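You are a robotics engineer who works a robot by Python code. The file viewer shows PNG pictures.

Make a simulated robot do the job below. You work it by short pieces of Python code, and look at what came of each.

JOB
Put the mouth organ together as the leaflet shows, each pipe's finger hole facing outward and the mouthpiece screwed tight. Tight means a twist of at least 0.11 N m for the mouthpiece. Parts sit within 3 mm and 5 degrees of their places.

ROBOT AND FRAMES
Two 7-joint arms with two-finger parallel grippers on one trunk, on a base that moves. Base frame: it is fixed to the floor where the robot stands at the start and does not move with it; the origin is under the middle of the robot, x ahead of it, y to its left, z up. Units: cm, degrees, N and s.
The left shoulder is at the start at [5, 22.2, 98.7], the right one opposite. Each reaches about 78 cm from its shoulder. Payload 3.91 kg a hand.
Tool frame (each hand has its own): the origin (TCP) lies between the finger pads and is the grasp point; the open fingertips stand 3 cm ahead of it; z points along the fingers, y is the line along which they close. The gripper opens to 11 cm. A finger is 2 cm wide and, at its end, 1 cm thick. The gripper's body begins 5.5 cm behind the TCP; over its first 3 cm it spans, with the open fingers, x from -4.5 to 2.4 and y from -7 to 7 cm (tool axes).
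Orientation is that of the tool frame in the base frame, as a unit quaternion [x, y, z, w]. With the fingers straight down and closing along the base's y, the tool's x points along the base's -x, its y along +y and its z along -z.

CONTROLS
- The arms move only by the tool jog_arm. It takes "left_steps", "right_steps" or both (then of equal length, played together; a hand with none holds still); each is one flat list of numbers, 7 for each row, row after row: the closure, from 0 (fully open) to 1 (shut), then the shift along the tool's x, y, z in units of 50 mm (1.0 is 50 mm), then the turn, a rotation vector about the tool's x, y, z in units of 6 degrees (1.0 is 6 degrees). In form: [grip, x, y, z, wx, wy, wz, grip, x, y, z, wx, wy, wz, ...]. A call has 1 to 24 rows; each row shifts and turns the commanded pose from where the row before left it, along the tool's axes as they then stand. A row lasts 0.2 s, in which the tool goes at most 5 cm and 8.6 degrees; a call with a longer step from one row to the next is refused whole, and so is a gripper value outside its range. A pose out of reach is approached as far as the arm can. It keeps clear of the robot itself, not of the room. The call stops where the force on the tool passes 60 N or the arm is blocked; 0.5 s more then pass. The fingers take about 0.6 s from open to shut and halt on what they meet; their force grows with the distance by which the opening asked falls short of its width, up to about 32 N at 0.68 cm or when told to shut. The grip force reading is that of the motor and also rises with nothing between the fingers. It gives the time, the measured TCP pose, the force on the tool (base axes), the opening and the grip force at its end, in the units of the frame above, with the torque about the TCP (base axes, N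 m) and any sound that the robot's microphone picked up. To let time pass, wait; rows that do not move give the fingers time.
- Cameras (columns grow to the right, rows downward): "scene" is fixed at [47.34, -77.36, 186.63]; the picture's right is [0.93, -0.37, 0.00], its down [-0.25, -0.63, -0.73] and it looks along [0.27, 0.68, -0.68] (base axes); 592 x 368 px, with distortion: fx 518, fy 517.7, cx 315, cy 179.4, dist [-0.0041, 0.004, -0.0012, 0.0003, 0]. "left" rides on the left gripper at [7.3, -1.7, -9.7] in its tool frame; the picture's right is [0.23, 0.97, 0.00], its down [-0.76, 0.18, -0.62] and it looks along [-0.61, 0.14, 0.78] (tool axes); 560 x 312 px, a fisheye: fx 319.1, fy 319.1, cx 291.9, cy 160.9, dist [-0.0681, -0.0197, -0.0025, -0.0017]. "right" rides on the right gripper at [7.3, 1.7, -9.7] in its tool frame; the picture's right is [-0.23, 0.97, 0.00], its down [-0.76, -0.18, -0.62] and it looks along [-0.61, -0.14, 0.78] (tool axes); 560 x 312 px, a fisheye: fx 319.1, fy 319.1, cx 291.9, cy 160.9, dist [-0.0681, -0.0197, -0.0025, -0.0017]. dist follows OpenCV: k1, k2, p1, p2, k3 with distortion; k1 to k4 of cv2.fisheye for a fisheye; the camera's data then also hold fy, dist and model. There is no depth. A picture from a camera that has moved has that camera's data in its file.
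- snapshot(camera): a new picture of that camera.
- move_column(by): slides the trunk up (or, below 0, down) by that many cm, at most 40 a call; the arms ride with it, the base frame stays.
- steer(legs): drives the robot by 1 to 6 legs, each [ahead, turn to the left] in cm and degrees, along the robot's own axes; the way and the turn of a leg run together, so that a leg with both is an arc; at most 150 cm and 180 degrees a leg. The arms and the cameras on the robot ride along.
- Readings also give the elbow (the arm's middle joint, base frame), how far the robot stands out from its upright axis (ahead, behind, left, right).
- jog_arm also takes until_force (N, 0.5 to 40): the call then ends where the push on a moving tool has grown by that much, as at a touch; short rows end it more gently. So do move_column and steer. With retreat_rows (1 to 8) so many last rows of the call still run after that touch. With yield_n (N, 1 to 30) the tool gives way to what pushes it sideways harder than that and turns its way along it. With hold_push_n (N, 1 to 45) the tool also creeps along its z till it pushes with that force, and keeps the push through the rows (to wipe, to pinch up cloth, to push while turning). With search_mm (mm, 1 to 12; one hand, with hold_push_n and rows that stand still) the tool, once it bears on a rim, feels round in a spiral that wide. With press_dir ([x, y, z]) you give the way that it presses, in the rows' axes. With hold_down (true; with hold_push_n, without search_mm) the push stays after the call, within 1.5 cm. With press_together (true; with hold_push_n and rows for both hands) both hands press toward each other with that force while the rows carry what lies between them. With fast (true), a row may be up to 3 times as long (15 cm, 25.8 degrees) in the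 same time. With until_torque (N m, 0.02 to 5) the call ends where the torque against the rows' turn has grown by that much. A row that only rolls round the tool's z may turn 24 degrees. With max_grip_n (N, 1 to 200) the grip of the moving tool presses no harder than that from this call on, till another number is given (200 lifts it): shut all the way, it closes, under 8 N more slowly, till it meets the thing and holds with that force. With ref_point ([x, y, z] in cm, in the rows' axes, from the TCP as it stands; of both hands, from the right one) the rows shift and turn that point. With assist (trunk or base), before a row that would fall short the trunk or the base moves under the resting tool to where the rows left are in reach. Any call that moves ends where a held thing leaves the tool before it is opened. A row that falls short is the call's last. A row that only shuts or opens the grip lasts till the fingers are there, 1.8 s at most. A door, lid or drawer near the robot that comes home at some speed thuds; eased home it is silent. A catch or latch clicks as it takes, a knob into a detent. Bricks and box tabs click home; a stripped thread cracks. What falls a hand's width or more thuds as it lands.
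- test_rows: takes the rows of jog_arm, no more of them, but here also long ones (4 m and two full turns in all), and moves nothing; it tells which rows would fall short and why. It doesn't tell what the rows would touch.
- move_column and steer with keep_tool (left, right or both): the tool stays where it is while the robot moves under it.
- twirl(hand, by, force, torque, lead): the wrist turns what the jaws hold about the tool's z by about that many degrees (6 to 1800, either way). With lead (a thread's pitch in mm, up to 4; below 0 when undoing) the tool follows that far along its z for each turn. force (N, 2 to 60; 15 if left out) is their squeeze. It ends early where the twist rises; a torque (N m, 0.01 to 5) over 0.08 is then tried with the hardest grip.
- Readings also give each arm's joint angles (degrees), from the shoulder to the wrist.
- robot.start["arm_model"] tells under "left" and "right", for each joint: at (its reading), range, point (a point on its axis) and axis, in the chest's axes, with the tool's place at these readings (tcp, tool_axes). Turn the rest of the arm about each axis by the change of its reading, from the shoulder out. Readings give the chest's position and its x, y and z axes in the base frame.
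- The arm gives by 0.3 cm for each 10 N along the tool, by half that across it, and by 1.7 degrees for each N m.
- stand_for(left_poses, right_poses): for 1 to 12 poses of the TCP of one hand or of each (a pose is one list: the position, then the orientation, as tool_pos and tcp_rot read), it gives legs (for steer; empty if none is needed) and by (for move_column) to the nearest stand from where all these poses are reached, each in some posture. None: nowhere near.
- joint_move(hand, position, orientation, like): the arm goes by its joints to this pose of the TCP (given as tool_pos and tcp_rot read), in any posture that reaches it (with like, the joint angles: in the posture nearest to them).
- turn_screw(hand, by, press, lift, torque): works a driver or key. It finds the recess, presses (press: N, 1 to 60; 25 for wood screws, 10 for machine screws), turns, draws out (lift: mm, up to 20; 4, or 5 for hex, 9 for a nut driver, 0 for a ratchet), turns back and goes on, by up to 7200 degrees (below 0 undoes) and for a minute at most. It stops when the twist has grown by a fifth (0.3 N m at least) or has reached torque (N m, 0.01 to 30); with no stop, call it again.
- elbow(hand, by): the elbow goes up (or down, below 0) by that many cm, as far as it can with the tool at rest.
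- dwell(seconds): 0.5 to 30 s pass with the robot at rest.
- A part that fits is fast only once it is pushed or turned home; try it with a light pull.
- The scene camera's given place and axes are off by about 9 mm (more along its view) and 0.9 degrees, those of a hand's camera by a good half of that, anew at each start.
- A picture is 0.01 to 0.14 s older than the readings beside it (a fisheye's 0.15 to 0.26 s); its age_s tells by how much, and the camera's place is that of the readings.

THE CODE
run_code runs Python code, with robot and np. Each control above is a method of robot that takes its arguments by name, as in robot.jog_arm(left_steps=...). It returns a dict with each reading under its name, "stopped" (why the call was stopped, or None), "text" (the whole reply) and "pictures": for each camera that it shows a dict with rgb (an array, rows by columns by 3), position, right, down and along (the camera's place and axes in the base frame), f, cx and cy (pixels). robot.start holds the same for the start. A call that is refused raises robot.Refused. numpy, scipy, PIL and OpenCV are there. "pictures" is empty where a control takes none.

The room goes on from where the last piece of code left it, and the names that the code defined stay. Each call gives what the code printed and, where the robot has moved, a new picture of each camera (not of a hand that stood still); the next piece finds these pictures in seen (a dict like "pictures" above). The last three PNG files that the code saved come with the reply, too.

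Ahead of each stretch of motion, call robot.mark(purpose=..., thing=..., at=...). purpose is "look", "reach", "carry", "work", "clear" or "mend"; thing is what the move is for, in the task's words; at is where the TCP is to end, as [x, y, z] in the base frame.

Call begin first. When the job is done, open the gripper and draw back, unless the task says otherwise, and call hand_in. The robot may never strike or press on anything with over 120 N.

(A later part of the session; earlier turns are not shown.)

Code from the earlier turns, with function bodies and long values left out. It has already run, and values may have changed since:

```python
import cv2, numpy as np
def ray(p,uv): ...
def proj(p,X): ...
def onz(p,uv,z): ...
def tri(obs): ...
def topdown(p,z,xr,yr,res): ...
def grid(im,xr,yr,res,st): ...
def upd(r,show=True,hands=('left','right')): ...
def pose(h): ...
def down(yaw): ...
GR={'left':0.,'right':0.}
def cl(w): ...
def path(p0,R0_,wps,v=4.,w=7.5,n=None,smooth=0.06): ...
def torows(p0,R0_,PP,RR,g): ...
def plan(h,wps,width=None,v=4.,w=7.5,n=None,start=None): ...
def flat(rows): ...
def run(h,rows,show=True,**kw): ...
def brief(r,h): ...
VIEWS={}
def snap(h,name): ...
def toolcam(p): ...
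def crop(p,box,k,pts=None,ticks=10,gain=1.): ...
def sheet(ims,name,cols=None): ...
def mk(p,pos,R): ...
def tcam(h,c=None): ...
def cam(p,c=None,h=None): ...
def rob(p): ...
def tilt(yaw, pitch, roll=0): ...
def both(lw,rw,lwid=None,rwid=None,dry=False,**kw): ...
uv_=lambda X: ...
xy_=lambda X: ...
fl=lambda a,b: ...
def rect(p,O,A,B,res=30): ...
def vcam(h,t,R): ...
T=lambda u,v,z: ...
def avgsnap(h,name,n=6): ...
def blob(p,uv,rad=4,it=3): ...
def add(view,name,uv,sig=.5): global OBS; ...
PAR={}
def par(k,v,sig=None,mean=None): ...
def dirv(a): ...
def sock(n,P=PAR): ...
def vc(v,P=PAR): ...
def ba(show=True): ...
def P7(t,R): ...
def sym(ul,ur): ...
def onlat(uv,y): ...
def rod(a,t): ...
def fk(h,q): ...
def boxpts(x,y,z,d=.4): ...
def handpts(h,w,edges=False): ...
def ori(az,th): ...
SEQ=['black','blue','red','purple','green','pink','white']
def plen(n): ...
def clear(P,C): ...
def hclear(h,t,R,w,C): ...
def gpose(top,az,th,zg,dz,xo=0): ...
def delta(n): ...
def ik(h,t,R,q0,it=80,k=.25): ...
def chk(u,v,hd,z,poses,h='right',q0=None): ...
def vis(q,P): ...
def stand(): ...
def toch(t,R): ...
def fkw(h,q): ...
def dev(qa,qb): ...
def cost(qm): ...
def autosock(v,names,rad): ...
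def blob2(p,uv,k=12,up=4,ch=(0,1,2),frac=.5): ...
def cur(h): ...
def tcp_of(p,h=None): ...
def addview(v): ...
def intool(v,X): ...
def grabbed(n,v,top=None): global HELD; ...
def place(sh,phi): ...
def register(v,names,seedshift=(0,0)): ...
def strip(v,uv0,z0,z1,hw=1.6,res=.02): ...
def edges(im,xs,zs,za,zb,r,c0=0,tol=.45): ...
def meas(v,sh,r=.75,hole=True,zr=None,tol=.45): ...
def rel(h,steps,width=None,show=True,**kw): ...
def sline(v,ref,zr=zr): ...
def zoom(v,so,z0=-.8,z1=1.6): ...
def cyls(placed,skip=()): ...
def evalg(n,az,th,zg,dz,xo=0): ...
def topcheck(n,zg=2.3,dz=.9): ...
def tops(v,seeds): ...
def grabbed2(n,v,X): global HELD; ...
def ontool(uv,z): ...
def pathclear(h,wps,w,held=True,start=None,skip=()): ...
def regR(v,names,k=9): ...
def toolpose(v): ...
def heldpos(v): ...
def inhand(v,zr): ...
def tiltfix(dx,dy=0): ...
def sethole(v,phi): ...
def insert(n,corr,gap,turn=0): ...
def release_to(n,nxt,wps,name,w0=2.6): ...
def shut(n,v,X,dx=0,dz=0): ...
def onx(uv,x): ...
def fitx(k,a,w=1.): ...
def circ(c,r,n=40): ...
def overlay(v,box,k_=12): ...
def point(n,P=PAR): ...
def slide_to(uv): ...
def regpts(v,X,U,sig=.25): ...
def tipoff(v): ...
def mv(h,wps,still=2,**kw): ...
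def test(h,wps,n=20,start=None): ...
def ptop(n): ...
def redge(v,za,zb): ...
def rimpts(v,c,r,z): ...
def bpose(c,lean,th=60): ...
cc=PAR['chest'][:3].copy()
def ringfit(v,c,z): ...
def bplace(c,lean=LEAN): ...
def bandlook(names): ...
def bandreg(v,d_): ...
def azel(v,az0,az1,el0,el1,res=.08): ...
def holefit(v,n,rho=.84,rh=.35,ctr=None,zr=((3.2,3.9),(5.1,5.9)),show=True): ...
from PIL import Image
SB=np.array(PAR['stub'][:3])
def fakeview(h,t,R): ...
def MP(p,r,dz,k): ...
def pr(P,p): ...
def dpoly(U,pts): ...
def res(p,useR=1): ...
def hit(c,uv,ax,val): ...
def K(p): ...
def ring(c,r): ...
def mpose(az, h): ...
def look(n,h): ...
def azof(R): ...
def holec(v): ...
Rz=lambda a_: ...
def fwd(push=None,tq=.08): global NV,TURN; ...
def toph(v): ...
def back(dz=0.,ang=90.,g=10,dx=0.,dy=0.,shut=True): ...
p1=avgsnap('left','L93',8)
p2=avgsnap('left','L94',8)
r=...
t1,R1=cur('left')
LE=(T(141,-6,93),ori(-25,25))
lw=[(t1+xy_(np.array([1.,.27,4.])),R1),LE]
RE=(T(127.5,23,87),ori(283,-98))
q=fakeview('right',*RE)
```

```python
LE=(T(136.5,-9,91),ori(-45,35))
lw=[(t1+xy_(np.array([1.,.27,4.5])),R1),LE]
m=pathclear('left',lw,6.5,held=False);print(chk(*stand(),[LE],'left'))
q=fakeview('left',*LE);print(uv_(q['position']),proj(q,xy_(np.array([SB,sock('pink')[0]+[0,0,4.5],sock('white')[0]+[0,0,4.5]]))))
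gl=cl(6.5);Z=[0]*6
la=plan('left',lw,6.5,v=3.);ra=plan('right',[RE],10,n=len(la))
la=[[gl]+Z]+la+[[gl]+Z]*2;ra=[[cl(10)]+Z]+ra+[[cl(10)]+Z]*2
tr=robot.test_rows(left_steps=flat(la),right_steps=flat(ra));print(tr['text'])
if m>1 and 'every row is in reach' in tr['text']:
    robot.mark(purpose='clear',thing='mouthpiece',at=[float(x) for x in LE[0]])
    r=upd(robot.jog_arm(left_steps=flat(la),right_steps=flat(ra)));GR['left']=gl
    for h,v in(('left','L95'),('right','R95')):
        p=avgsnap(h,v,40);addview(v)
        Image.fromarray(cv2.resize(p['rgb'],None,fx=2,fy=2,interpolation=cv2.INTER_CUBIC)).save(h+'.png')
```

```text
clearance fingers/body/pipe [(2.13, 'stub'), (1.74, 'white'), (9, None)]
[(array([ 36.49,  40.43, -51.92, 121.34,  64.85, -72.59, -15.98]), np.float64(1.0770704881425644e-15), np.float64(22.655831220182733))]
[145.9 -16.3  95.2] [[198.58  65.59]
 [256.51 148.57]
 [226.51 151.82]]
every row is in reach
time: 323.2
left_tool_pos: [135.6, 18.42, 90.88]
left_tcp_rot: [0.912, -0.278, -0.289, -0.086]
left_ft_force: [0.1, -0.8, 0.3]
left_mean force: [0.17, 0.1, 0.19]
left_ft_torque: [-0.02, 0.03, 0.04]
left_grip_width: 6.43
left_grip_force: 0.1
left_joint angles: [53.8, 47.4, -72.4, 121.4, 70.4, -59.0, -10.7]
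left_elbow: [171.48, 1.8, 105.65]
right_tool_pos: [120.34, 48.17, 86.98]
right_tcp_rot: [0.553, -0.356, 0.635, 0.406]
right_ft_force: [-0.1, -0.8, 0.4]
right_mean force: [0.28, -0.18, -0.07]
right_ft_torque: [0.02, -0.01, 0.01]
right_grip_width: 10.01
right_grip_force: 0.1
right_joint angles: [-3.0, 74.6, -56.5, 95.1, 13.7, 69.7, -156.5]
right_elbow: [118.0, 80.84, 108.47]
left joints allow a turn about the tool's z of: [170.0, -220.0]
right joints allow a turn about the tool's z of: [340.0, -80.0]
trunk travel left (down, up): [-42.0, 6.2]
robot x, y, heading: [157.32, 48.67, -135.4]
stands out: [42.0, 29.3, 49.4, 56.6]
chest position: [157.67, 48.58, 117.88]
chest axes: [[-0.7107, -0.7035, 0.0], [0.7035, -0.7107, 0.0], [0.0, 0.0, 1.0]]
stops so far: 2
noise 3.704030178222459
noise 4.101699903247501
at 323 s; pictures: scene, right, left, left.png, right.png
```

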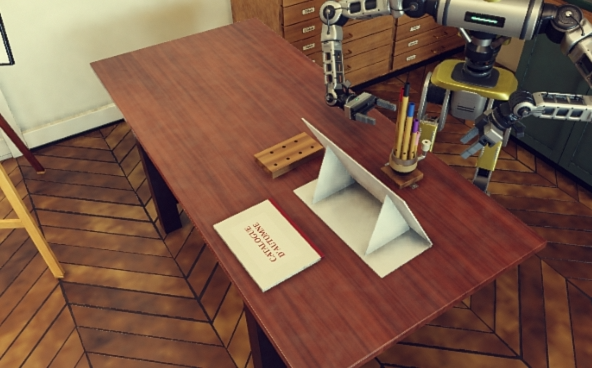

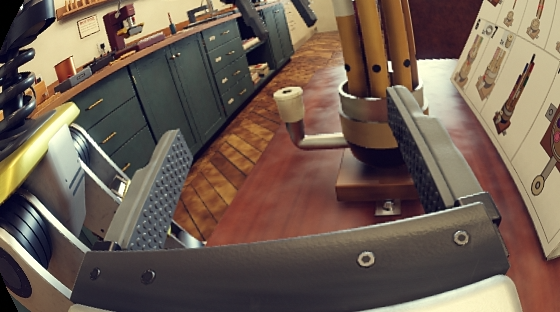

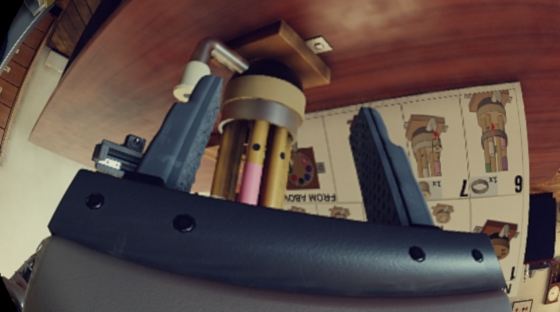

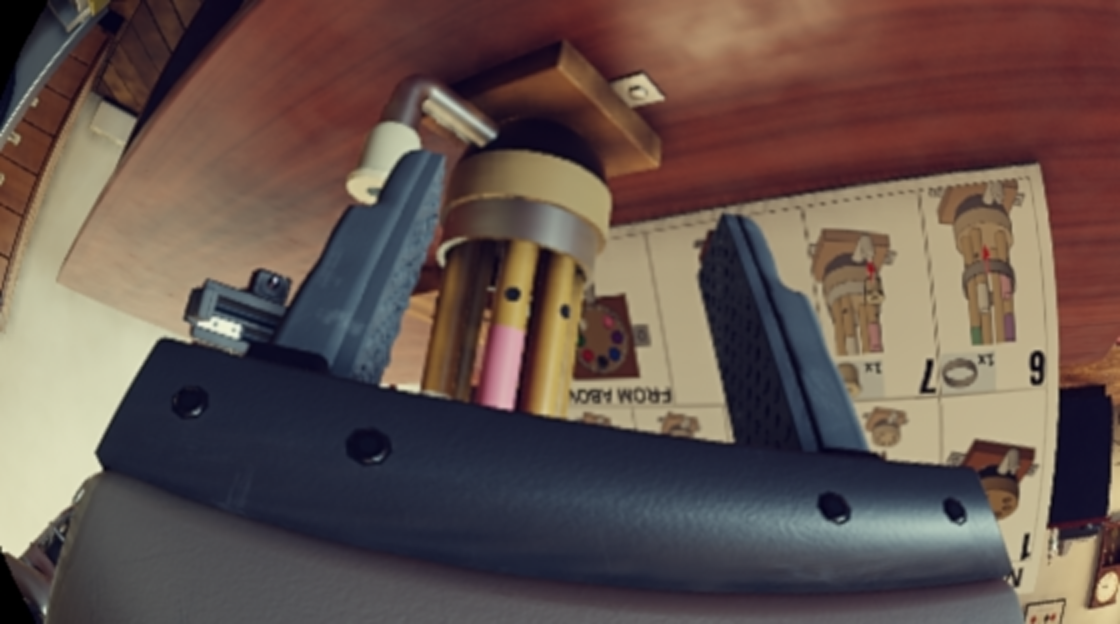

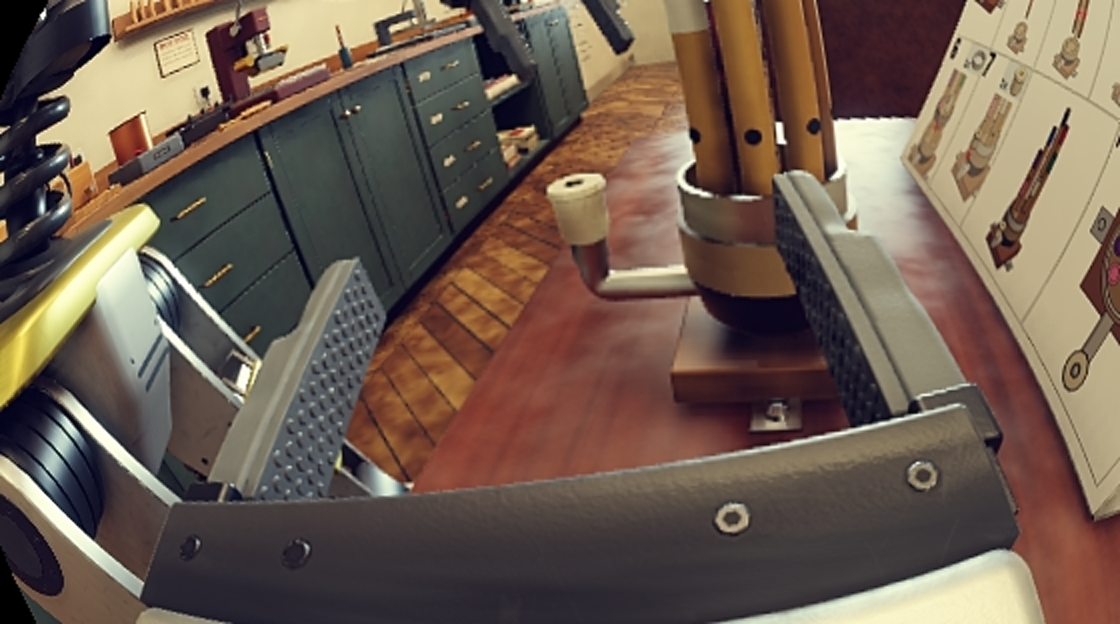

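```python
for v,ns in(('R95',('green','red','white')),('L95',('pink','purple'))):
    for n in ns: holefit(v,n)
holefit('R76','red')
s95=avgsnap('scene','S95',20)
qR=vc('R95');qL=vc('L95')
def mod(q): return proj(q,xy_(np.vstack([ring(cc,4.4),ring(cc+[0,0,2.],4.)]+[sock(n)[0]+[0,0,4.5]+.82*dirv(sock(n)[1]) for n in SEQ])))
sheet([crop(VIEWS['R95'],(265,30,440,170),5,gain=1.3),crop(VIEWS['R95'],(265,30,440,170),5,mod(qR),gain=1.3)],'a.png',2)
sheet([crop(VIEWS['L95'],(165,30,320,190),5,gain=1.3,ticks=0)[::-1,::-1].copy(),crop(VIEWS['L95'],(165,30,320,190),5,mod(qL),gain=1.3,ticks=0)[::-1,::-1].copy()],'b.png',2)
sheet([crop(s95,(370,70,450,200),7,gain=1.2),crop(VIEWS['R95'],(470,35,560,165),7,gain=1.2)],'c.png',2)
```

```text
R95 green off-axis -3 edges [[-0.019, 0.792], [0.052, 0.868]] ra 0.800 | error -3.8 deg | shape only -11.4 (shift 0.104)
R95 red off-axis 47 edges [[0.075, 0.797], [0.016, 0.877]] ra 0.800 | error -4.0 deg | shape only -8.9 (shift 0.059)
R95 white off-axis -52 edges [[0.005, 0.799], [0.074, 0.886]] ra 0.800 | error -5.8 deg | shape only -9.1 (shift 0.024)
L95 pink off-axis -2 edges [[0.105, 0.84], [0.059, 0.836]] ra 0.800 | error 0.6 deg | shape only 0.7 (shift -0.001)
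L95 purple off-axis -50 edges [[0.252, 0.937], [0.374, 0.787]] ra 0.800 | error -27.8 deg | shape only -9.7 (shift -0.168)
R76 red off-axis 49 edges [[0.023, 0.832], [-0.017, 0.878]] ra 0.800 | error 0.1 deg | shape only -7.5 (shift 0.080)
noise 0.7405425483953528
at 323 s; pictures: a.png, b.png, c.png
```

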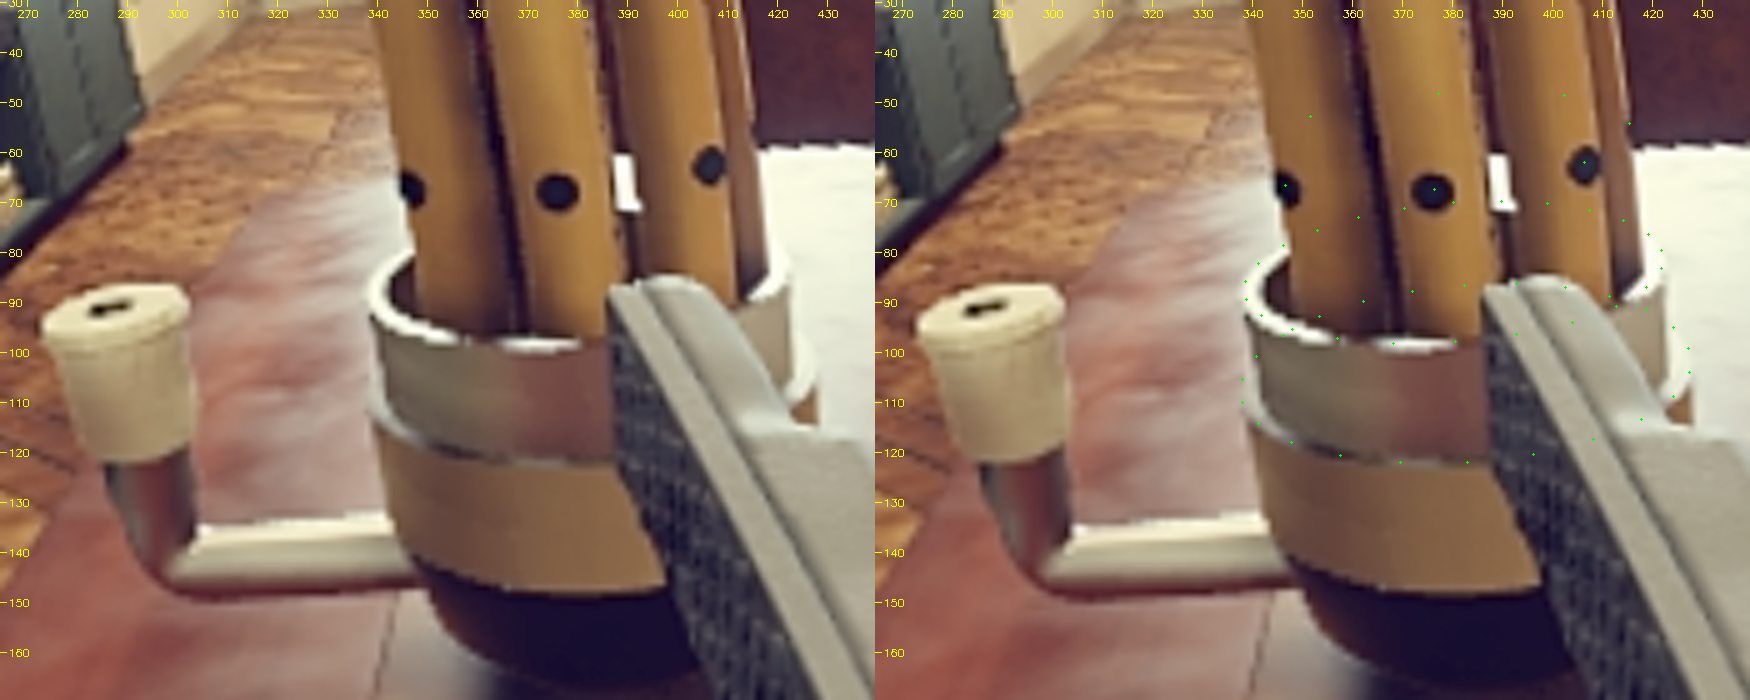

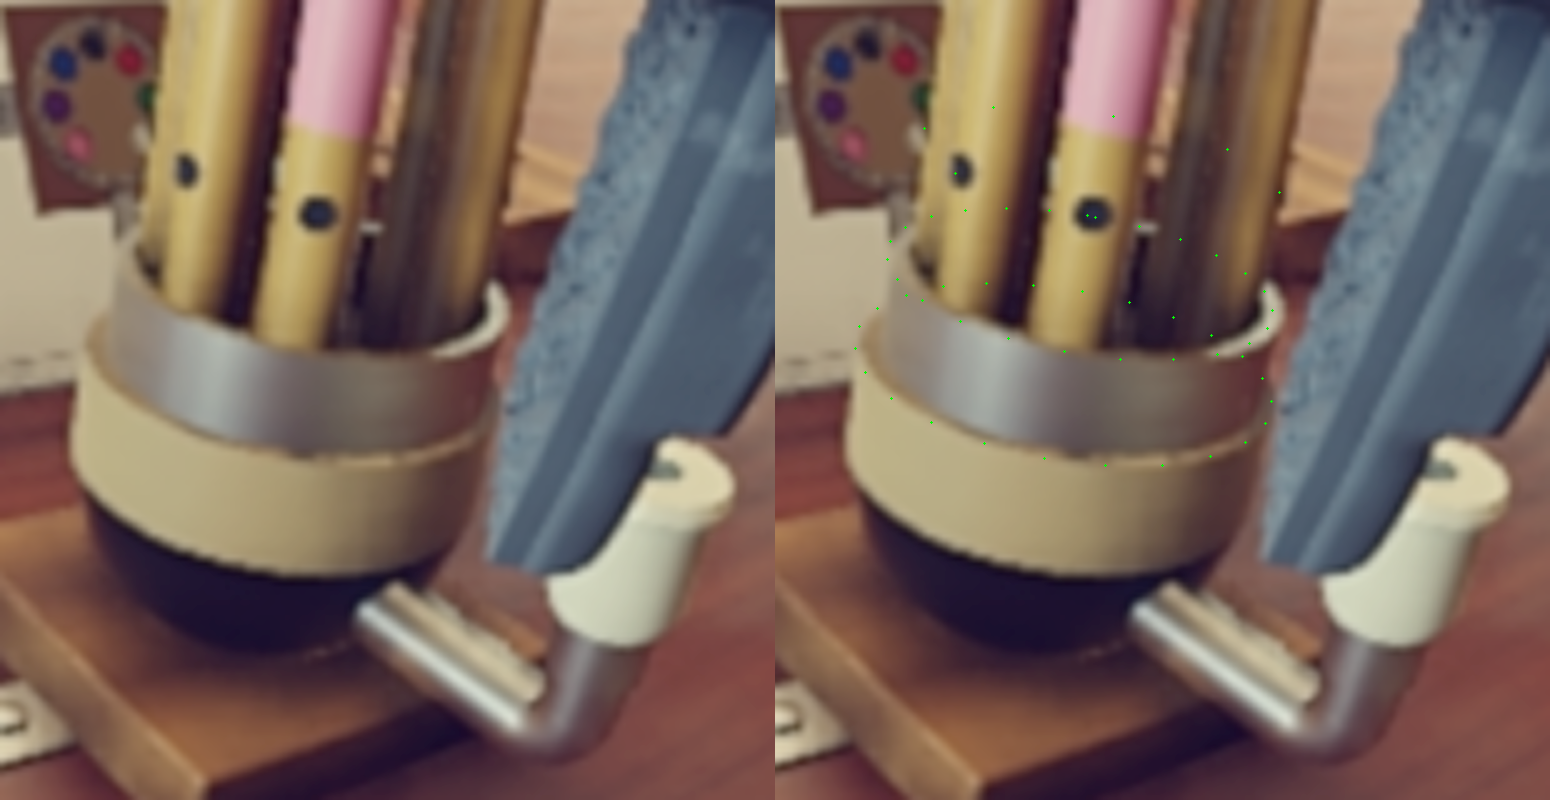

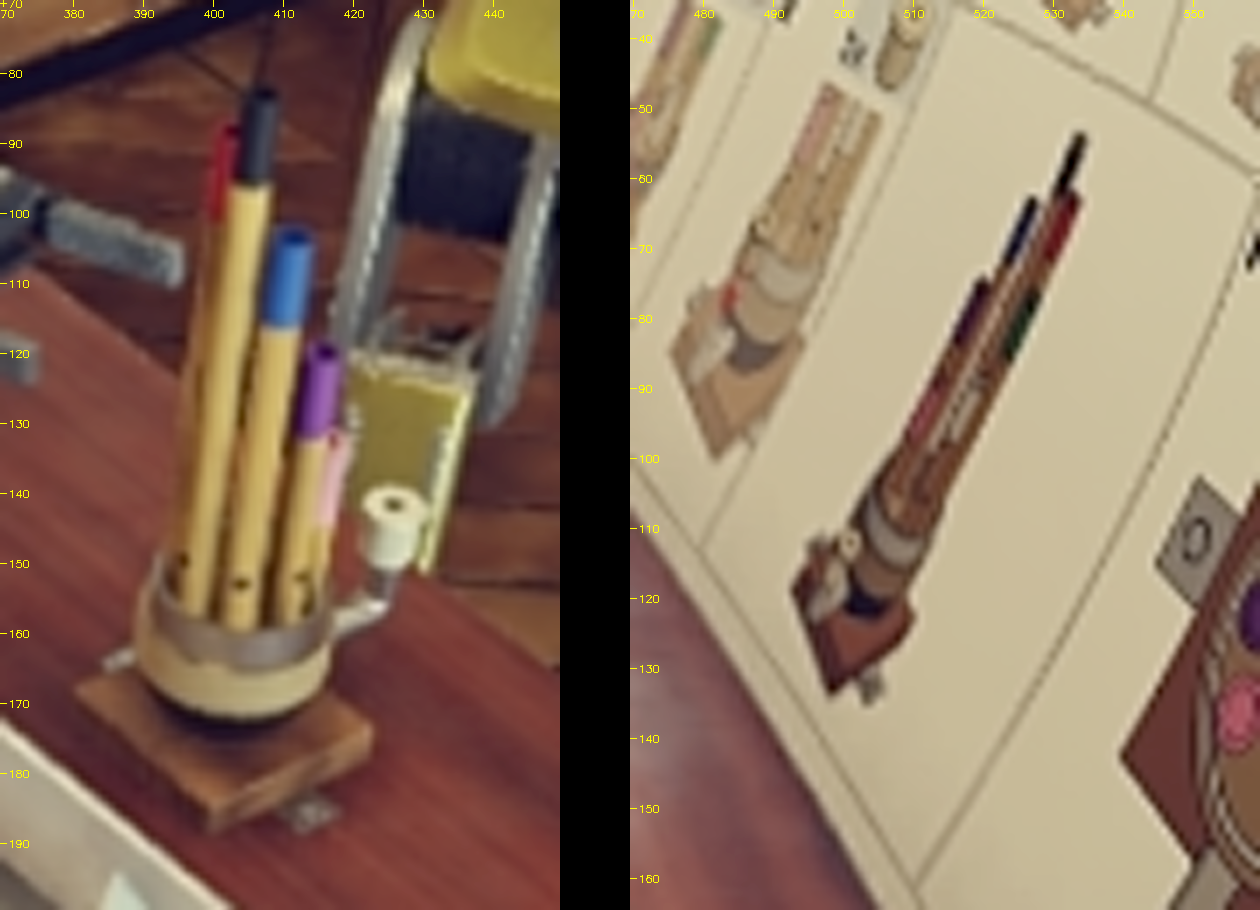

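```python
addview('Ltmp')
for n in('purple','pink'): holefit('Ltmp',n)
holefit('L95','purple',ctr=.082)
ims=[]
for v,n in(('R95','white'),('R95','green'),('R95','red'),('R76','green'),('R76','red'),('L76','white')):
    c=sock(n)[0];im,xs,zs,lat,az,D=strip(v,c,c[2]+1.5,c[2]+9,1.3,.01)
    zz=np.arange(2.4,8.5,.5);E=np.array([edges(im,xs,zs,c[2]+z,c[2]+z+.5,.8,tol=.2) for z in zz])
    print(v,n,'L',(E[:,0]-E[:,1]).round(2).tolist());print('        R',(E[:,0]+E[:,1]).round(2).tolist())
    I=(255*(np.clip(im,0,255)/255)**(1/1.5)).astype('u1').copy()
    for x in(-.8,.8): I[::12,int((x-xs[0])/.01)]=(0,255,0)
    I[::12,int((.83*np.sin(np.radians(sock(n)[1]-az))-xs[0])/.01)]=(255,255,255);ims.append(I)
sheet(ims,'a.png',6)
```

```text
Ltmp purple off-axis -19 edges [[0.082, 0.744], [0.127, 0.793]] ra 0.801 | error 2.7 deg | shape only -13.7 (shift 0.210)
Ltmp pink off-axis 32 edges [[0.155, 0.785], [0.132, 0.764]] ra 0.801 | error 1.7 deg | shape only 2.5 (shift -0.011)
L95 purple off-axis -50 edges [[0.252, 0.937], [0.374, 0.787]] ra 0.800 | error -2.6 deg | shape only -9.4 (shift 0.064)
R95 white L [-0.85, -0.76, -0.82, -0.83, -0.82, -0.82, -0.8, -0.8, -0.77, -0.79, -0.8, -0.81, -0.81]
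        R [0.79, 0.85, 0.8, 0.81, 0.79, 0.79, 1.02, 0.8, 0.91, 0.8, 0.94, 0.8, 0.95]
R95 green L [-0.8, -0.82, -0.81, -0.8, -0.82, -0.81, -0.83, -0.81, -0.79, -0.81, -0.8, -0.81, -0.83]
        R [0.93, 0.95, 0.77, 0.91, 0.94, 0.95, 0.87, 0.82, 0.94, 0.95, 0.81, 0.91, 0.96]
R95 red L [-1.0, -0.94, -0.73, -0.75, -0.76, -1.0, -0.8, -0.77, -0.76, -0.99, -0.85, -0.77, -0.96]
        R [0.87, 0.86, 0.88, 0.74, 0.9, 0.89, 0.9, 0.9, 0.9, 0.86, 0.86, 0.87, 0.86]
R76 green L [-0.47, -0.7, -0.93, -0.63, -0.89, -0.87, -0.94, -0.8, -0.85, -0.83, -0.8, -0.97, -0.83]
        R [1.2, 0.97, 0.81, 1.06, 0.8, 0.8, 0.84, 0.82, 0.82, 0.83, 0.83, 0.83, 0.82]
R76 red L [-0.9, -0.76, -0.83, -0.9, -0.89, -0.9, -0.89, -0.76, -0.8, -0.78, -0.77, -0.79, -0.81]
        R [0.88, 0.85, 0.86, 0.78, 0.75, 0.87, 0.85, 0.88, 0.88, 0.87, 0.86, 0.87, 0.88]
L76 white L [-0.77, -0.77, -0.78, -0.78, -0.77, -0.74, -0.55, -0.67, -0.59, -0.92, -0.55, -0.52, -0.96]
        R [0.88, 0.89, 0.89, 0.88, 0.89, 0.89, 1.0, 0.75, 0.93, 0.39, 1.0, 1.12, 0.59]
at 323 s; pictures: a.png
```

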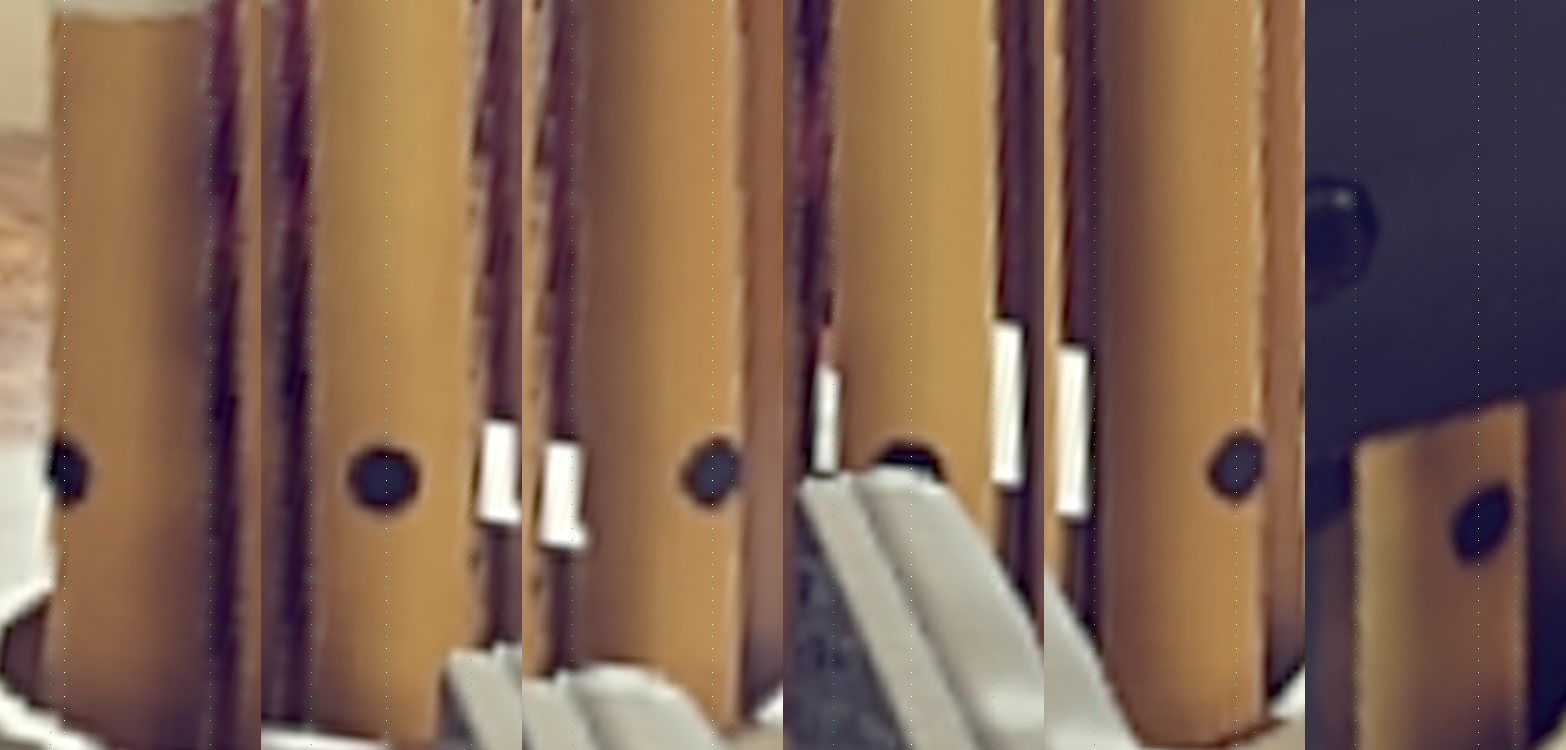

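```python
addview('Rtmp');ims=[]
for v in [k for k in VIEWS if k[0]=='R' and (not k[1:].isdigit() or 43<=int(k[1:])<=74)]:
    try:
        if 'v'+v not in PAR: addview(v)
        q=vc(v);c=sock('red')[0];hp=c+[0,0,4.5]+.8*dirv(134.5);uv=proj(q,xy_(hp));cp=uv_(q['position']);d=cp-hp;az=np.degrees(np.arctan2(*(cp-c)[1::-1]))
        if 10<uv[0]<550 and 10<uv[1]<230 and abs((134.5-az+180)%360-180)<45:
            print(v,uv.round(),'dist %.1f elev %.0f az %.0f'%(np.linalg.norm(d),np.degrees(np.arcsin(d[2]/np.linalg.norm(d))),az))
            holefit(v,'red');holefit(v,'red',rho=.81)
            im,xs,zs,lat,az,D=strip(v,c,c[2]+1.5,c[2]+9,1.3,.01);I=(255*(np.clip(im,0,255)/255)**(1/1.8)).astype('u1').copy()
            for x in(-.8,.8): I[::12,int((x-xs[0])/.01)]=(0,255,0)
            ims.append(I)
    except Exception as e: print(v,e)
sheet(ims[-6:],'a.png',6)
sheet([crop(VIEWS['Rtmp'],(200,110,380,230),8,gain=1.7)],'b.png',1)
```

```text
R53 [286.  11.] dist 26.3 elev 78 az 175
R53 red off-axis -40 edges [[-0.006, 0.782], [-0.001, 0.809]] ra 0.808 | error -1.3 deg | shape only 0.6 (shift -0.033)
R53 red off-axis -40 edges [[-0.006, 0.782], [-0.001, 0.809]] ra 0.808 | error -1.8 deg | shape only 0.3 (shift -0.039)
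R55 [292. 161.] dist 26.1 elev 14 az 120
R55 red off-axis 14 edges [[0.131, 0.9], [-0.423, 0.802]] ra 0.800 | error 57.5 deg | shape only 20.1 (shift 0.538)
R55 red off-axis 14 edges [[0.131, 0.9], [-0.423, 0.802]] ra 0.800 | error 71.5 deg | shape only 79.4 (shift 0.179)
R56 [387.  77.] dist 27.5 elev 24 az 120
R56 red off-axis 14 edges [[0.217, 0.78], [-0.315, 0.732]] ra 0.800 | error 8.2 deg | shape only 0.8 (shift 0.109)
R56 red off-axis 14 edges [[0.217, 0.78], [-0.315, 0.732]] ra 0.800 | error 7.9 deg | shape only -17.1 (shift 0.361)
R62 [125. 199.] dist 42.9 elev 21 az 144
R62 red off-axis -9 edges [[0.087, 0.815], [0.082, 0.821]] ra 0.800 | error -4.5 deg | shape only -14.6 (shift 0.132)
R62 red off-axis -9 edges [[0.087, 0.815], [0.082, 0.821]] ra 0.800 | error -4.7 deg | shape only -11.7 (shift 0.088)
R63 [81. 24.] dist 26.2 elev 47 az 168
R63 red off-axis -34 edges [[-0.209, 0.785], [-0.191, 0.8]] ra 0.801 | error -0.8 deg | shape only -3.0 (shift 0.027)
R63 red off-axis -34 edges [[-0.209, 0.785], [-0.191, 0.8]] ra 0.801 | error -1.2 deg | shape only -0.7 (shift -0.007)
R73 [332. 214.] dist 16.2 elev 78 az 123
R73 red off-axis 12 edges [[-0.491, 0.827], [-0.402, 0.809]] ra 0.816 | error -7.2 deg | shape only -22.1 (shift 0.316)
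R73 red off-axis 12 edges [[-0.491, 0.827], [-0.402, 0.809]] ra 0.816 | error -7.9 deg | shape only -26.2 (shift 0.403)
R74 [315. 181.] dist 10.4 elev 72 az 125
R74 red off-axis 9 edges [[0.08, 0.796], [0.068, 0.81]] ra 0.816 | error -5.5 deg | shape only -2.8 (shift -0.043)
R74 red off-axis 9 edges [[0.08, 0.796], [0.068, 0.81]] ra 0.816 | error -5.4 deg | shape only -3.3 (shift -0.032)
Rtmp [320. 177.] dist 10.5 elev 71 az 122
Rtmp red off-axis 12 edges [[-0.018, 0.809], [-0.021, 0.808]] ra 0.815 | error -4.7 deg | shape only -2.3 (shift -0.038)
Rtmp red off-axis 12 edges [[-0.018, 0.809], [-0.021, 0.808]] ra 0.815 | error -4.6 deg | shape only -2.8 (shift -0.028)
at 323 s; pictures: a.png, b.png
```

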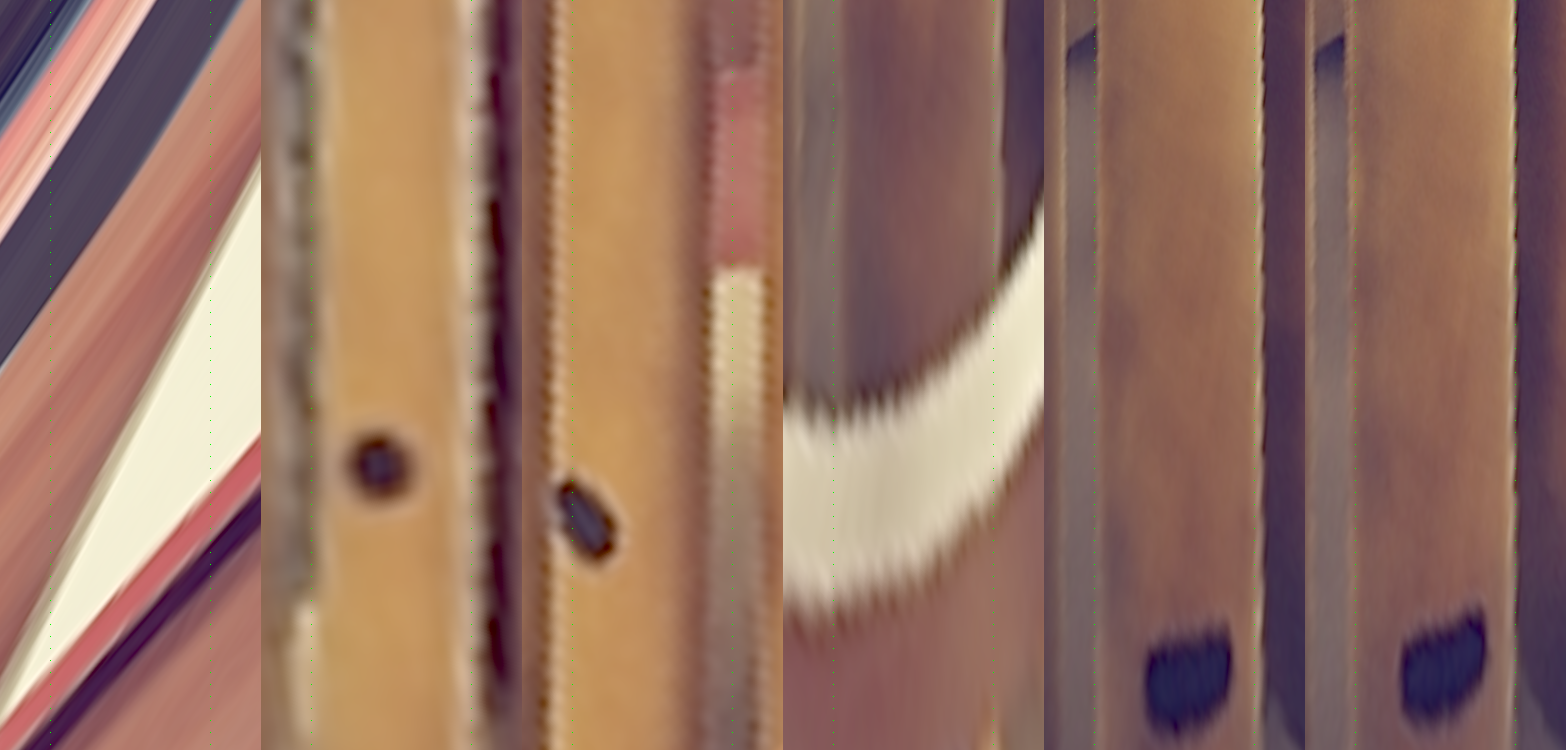

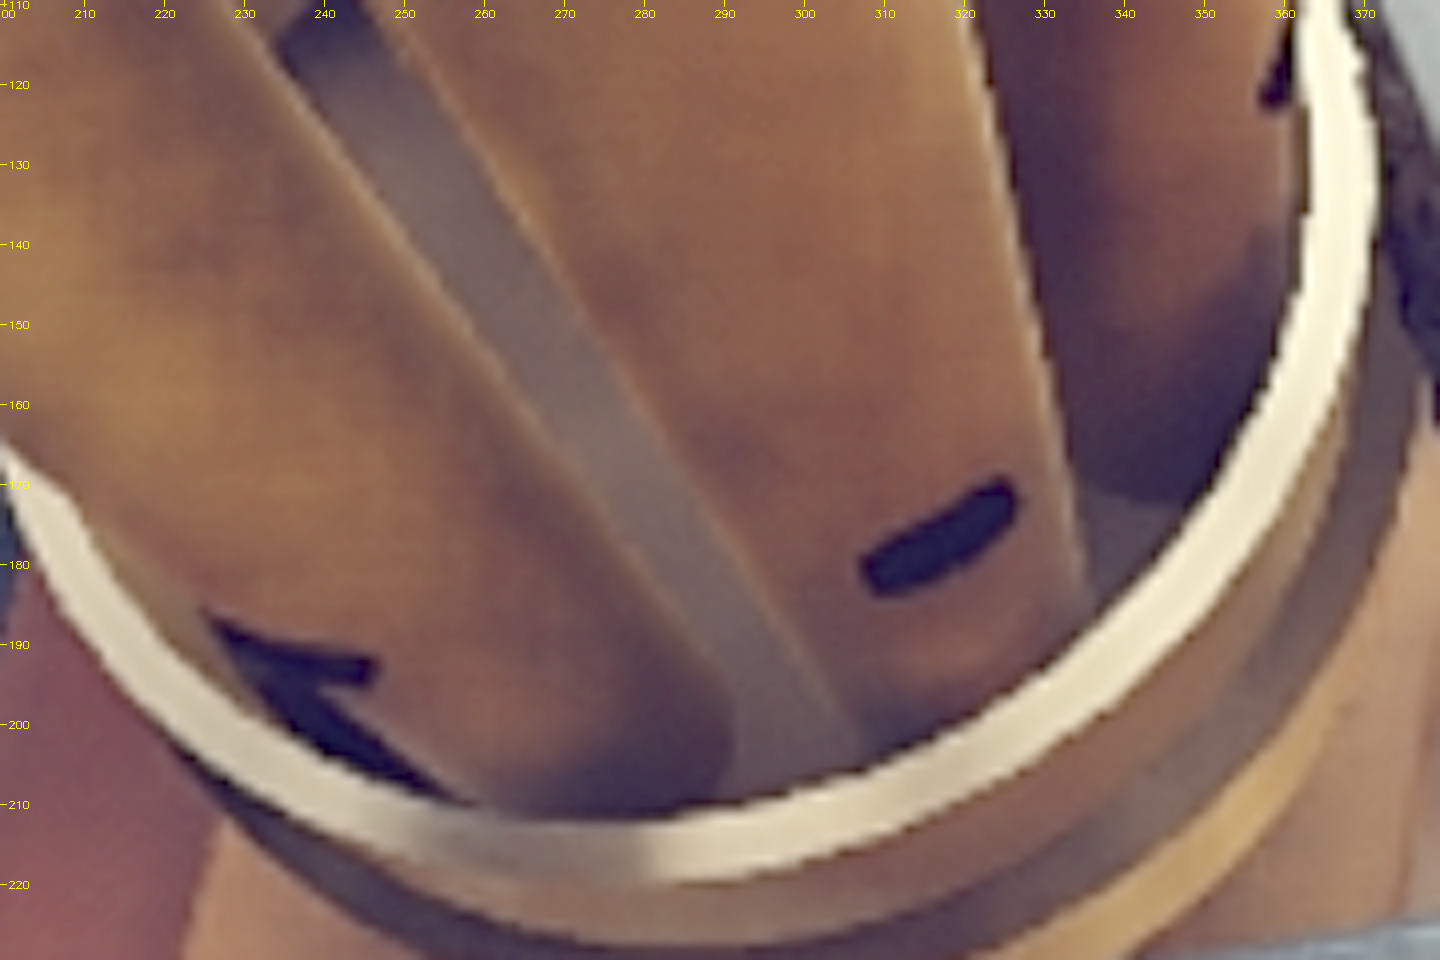

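```python
import io,contextlib
print({n:[k for k in VIEWS if k[0]!='S'] for n in ['all']})
SV={}
for n in SEQ:
    c,a0=sock(n)[0],sock(n)[1];hp=c+[0,0,4.5]+.8*dirv(a0);SV[n]=[]
    for v in [k for k in VIEWS if k[0] in 'RL' and (not k[1:].isdigit() or int(k[1:])>=30)]:
        try:
            if 'v'+v not in PAR: addview(v)
            q=vc(v);uv=proj(q,xy_(hp));cp=uv_(q['position']);d=cp-hp;az=np.degrees(np.arctan2(*(cp-c)[1::-1]));oa=(a0-az+180)%360-180
            if not(10<uv[0]<550 and 8<uv[1]<240 and abs(oa)<55 and np.linalg.norm(d)<46 and (xy_(hp)-q['position'])@q['along']>0): continue
            im,xs,zs,lat,_,D=strip(v,c,c[2]+2,c[2]+7.5,1.5,.01);ra=.8/np.sqrt(1-(.8/np.linalg.norm((cp-c)[:2]))**2)
            E=np.array([edges(im,xs,zs,c[2]+z,c[2]+z+.6,ra,tol=.35) for z in(2.6,3.2,5.1,5.7,6.3)]);ok=abs(E[:,1]-ra)<.04
            if ok.sum()<2 or np.ptp(E[ok,0])>.06: continue
            with contextlib.redirect_stdout(io.StringIO()) as f: phi=holefit(v,n,ctr=E[ok,0].mean())
            I=cv2.resize((255*(np.clip(im,0,255)/255)**(1/1.6)).astype('u1'),None,fx=.4,fy=.4,interpolation=cv2.INTER_AREA);cv2.putText(I,'%s %.1f'%(v,phi-a0),(2,14),0,.45,(0,255,0))
            SV[n].append((v,round(oa),round(np.linalg.norm(d)),round(np.degrees(np.arcsin(d[2]/np.linalg.norm(d)))),round(float(phi-a0),1),I))
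        except Exception as e: pass
    print(n,[x[:5] for x in SV[n]])
W=max(len(SV[n]) for n in SEQ);W=min(W,14);blank=np.zeros_like(SV['red'][0][5])
sheet([(SV[n][-W:][i][5] if i<len(SV[n][-W:]) else blank) for n in SEQ for i in range(W)],'a.png',W)
```

```text
{'all': ['L1', 'R1', 'L2', 'L3', 'L4', 'R2', 'L5', 'R3', 'L6', 'R4', 'L7', 'R5', 'R6', 'R7', 'L8', 'L9', 'R8', 'Xtmp', 'R9', 'R10', 'R11', 'R12', 'L10', 'R21', 'L21', 'R22', 'L22', 'R23', 'L23', 'Ltmp', 'R30', 'L30', 'R31', 'R32', 'R33', 'L33', 'R34', 'L34', 'R35', 'L35', 'L36', 'R36', 'R37', 'R38', 'R39', 'L39', 'R40', 'L40', 'R41', 'L41', 'L42', 'R42', 'R43', 'R44', 'R45', 'L45', 'R46', 'L46', 'R47', 'L47', 'L48', 'R48', 'R49', 'R50', 'R51', 'L51', 'R52', 'L52', 'R53', 'L53', 'L54', 'R54', 'R55', 'R56', 'R57', 'L57', 'R58', 'L58', 'R59', 'L59', 'L60', 'R60', 'R61', 'R62', 'R63', 'L63', 'R64', 'L64', 'R65', 'L65', 'R66', 'L66', 'R67', 'R68', 'R69', 'R70', 'R71', 'R72', 'R73', 'L73', 'R74', 'L74', 'La', 'Lb', 'Rtmp', 'R75', 'L76', 'R76', 'R77', 'L77', 'R78', 'R79', 'L79', 'L80', 'R80', 'R81', 'R82', 'R83', 'R84', 'R85', 'R86', 'R87', 'R88', 'R89', 'R90', 'R91', 'L91', 'L92', 'L93', 'L94', 'L95', 'R95']}
black [('R61', 39, 42, 15, -4.7), ('R62', 39, 44, 21, -4.7)]
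blue [('R34', -53, 32, 76, 7.4)]
red [('R53', -40, 26, 78, -1.7), ('R61', -9, 42, 15, -2.8), ('R62', -9, 43, 21, -4.4), ('R63', -34, 26, 47, -0.9), ('R72', 10, 23, 82, -26.1), ('R74', 9, 10, 72, -5.2), ('Rtmp', 12, 10, 71, -4.8), ('R75', 49, 23, 19, -3.6), ('R76', 49, 23, 19, -4.2), ('R77', 49, 23, 19, -4.3), ('R78', 49, 23, 19, -2.9), ('R79', 49, 23, 19, -4.4), ('R80', 49, 23, 19, -4.1), ('R81', 49, 23, 18, -2.9), ('R82', 49, 23, 19, -3.2), ('R83', 49, 23, 18, -2.9), ('R84', 49, 23, 18, -2.1), ('R85', 49, 23, 19, -3.7), ('R86', 49, 23, 19, -4.3), ('R87', 49, 23, 18, -2.8), ('R88', 49, 23, 18, -4.6), ('R89', 49, 23, 18, -3.3), ('R90', 49, 23, 19, -3.3), ('R91', 49, 23, 19, -4.4), ('R95', 47, 27, 15, -6.0)]
purple [('Ltmp', -19, 21, 13, -0.1), ('L30', -19, 21, 13, -18.3), ('L33', -19, 21, 13, -16.7), ('L35', -19, 21, 13, -16.8), ('L39', -19, 21, 13, -16.6), ('L46', -19, 21, 13, -16.8), ('L47', -19, 21, 13, 0.0), ('L48', -19, 21, 13, 0.3), ('L51', -19, 21, 13, -0.1), ('L52', -19, 21, 13, 0.2), ('L53', -19, 21, 13, 1.2), ('L54', -19, 21, 13, 0.7), ('L57', -19, 21, 13, 1.1), ('L58', -19, 21, 13, 0.1), ('L59', -19, 21, 13, -0.8), ('L60', -19, 21, 13, -0.1), ('L63', -19, 21, 13, -0.5), ('L64', -19, 21, 13, 0.3), ('L65', -19, 21, 13, 0.0), ('L66', -19, 21, 13, -0.1), ('L73', -19, 21, 13, 1.2), ('L74', -19, 21, 13, -0.0), ('La', -19, 21, 13, 0.2), ('Lb', -19, 21, 13, 0.4), ('L95', -50, 30, 17, -32.2)]
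green [('R75', -1, 22, 19, -0.0), ('R76', -1, 22, 20, -0.4), ('R77', -1, 22, 19, 7.0), ('R78', -1, 22, 19, 5.8), ('R79', -1, 22, 20, -0.3), ('R80', -1, 22, 20, 0.9), ('R81', -1, 22, 19, 6.1), ('R82', -1, 22, 19, 6.3), ('R83', -1, 22, 19, 5.8), ('R84', -1, 22, 19, 5.3), ('R85', -1, 22, 19, 0.7), ('R86', -1, 22, 19, -0.8), ('R87', -1, 22, 19, 5.2), ('R88', -1, 22, 19, 6.3), ('R89', -1, 22, 19, 5.2), ('R90', -1, 22, 19, -0.5), ('R91', -1, 22, 19, -0.1), ('R95', -3, 26, 16, -2.4)]
pink [('Ltmp', 32, 21, 13, 1.6), ('L33', 32, 21, 13, -5.0), ('L39', 32, 21, 13, 10.9), ('L51', 32, 21, 13, -18.2), ('R57', -47, 21, 46, 20.4), ('L58', 32, 21, 13, 27.3), ('L59', 32, 21, 13, 0.9), ('L60', 32, 21, 13, 0.8), ('L63', 32, 21, 13, 0.6), ('L64', 32, 21, 13, 0.3), ('L65', 32, 21, 13, 0.8), ('L66', 32, 21, 13, 2.4), ('L73', 32, 21, 13, 1.2), ('L74', 32, 21, 13, 2.4), ('La', 32, 21, 13, 1.2), ('Lb', 32, 21, 13, 1.6), ('L95', -2, 28, 18, 0.4)]
white [('R59', 51, 17, 42, -11.5), ('R60', 48, 20, 46, 46.1), ('L76', 31, 17, 44, -3.3), ('R76', -51, 24, 19, 1.2), ('R77', -51, 24, 18, 0.2), ('L77', 30, 15, 39, -19.4), ('R78', -51, 24, 18, 0.1), ('R79', -51, 24, 18, 0.8), ('R80', -51, 24, 19, 1.7), ('R81', -51, 24, 18, 1.0), ('R82', -51, 24, 18, 0.7), ('R83', -51, 24, 18, 1.1), ('R84', -51, 24, 18, -1.5), ('R86', -51, 24, 18, 1.8), ('R87', -51, 24, 18, 0.5), ('R88', -51, 24, 18, 0.7), ('R89', -51, 24, 18, -0.9), ('R90', -51, 24, 18, 0.3), ('R91', -51, 24, 18, 1.0), ('R95', -52, 27, 15, -3.1)]
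at 323 s; pictures: a.png
```

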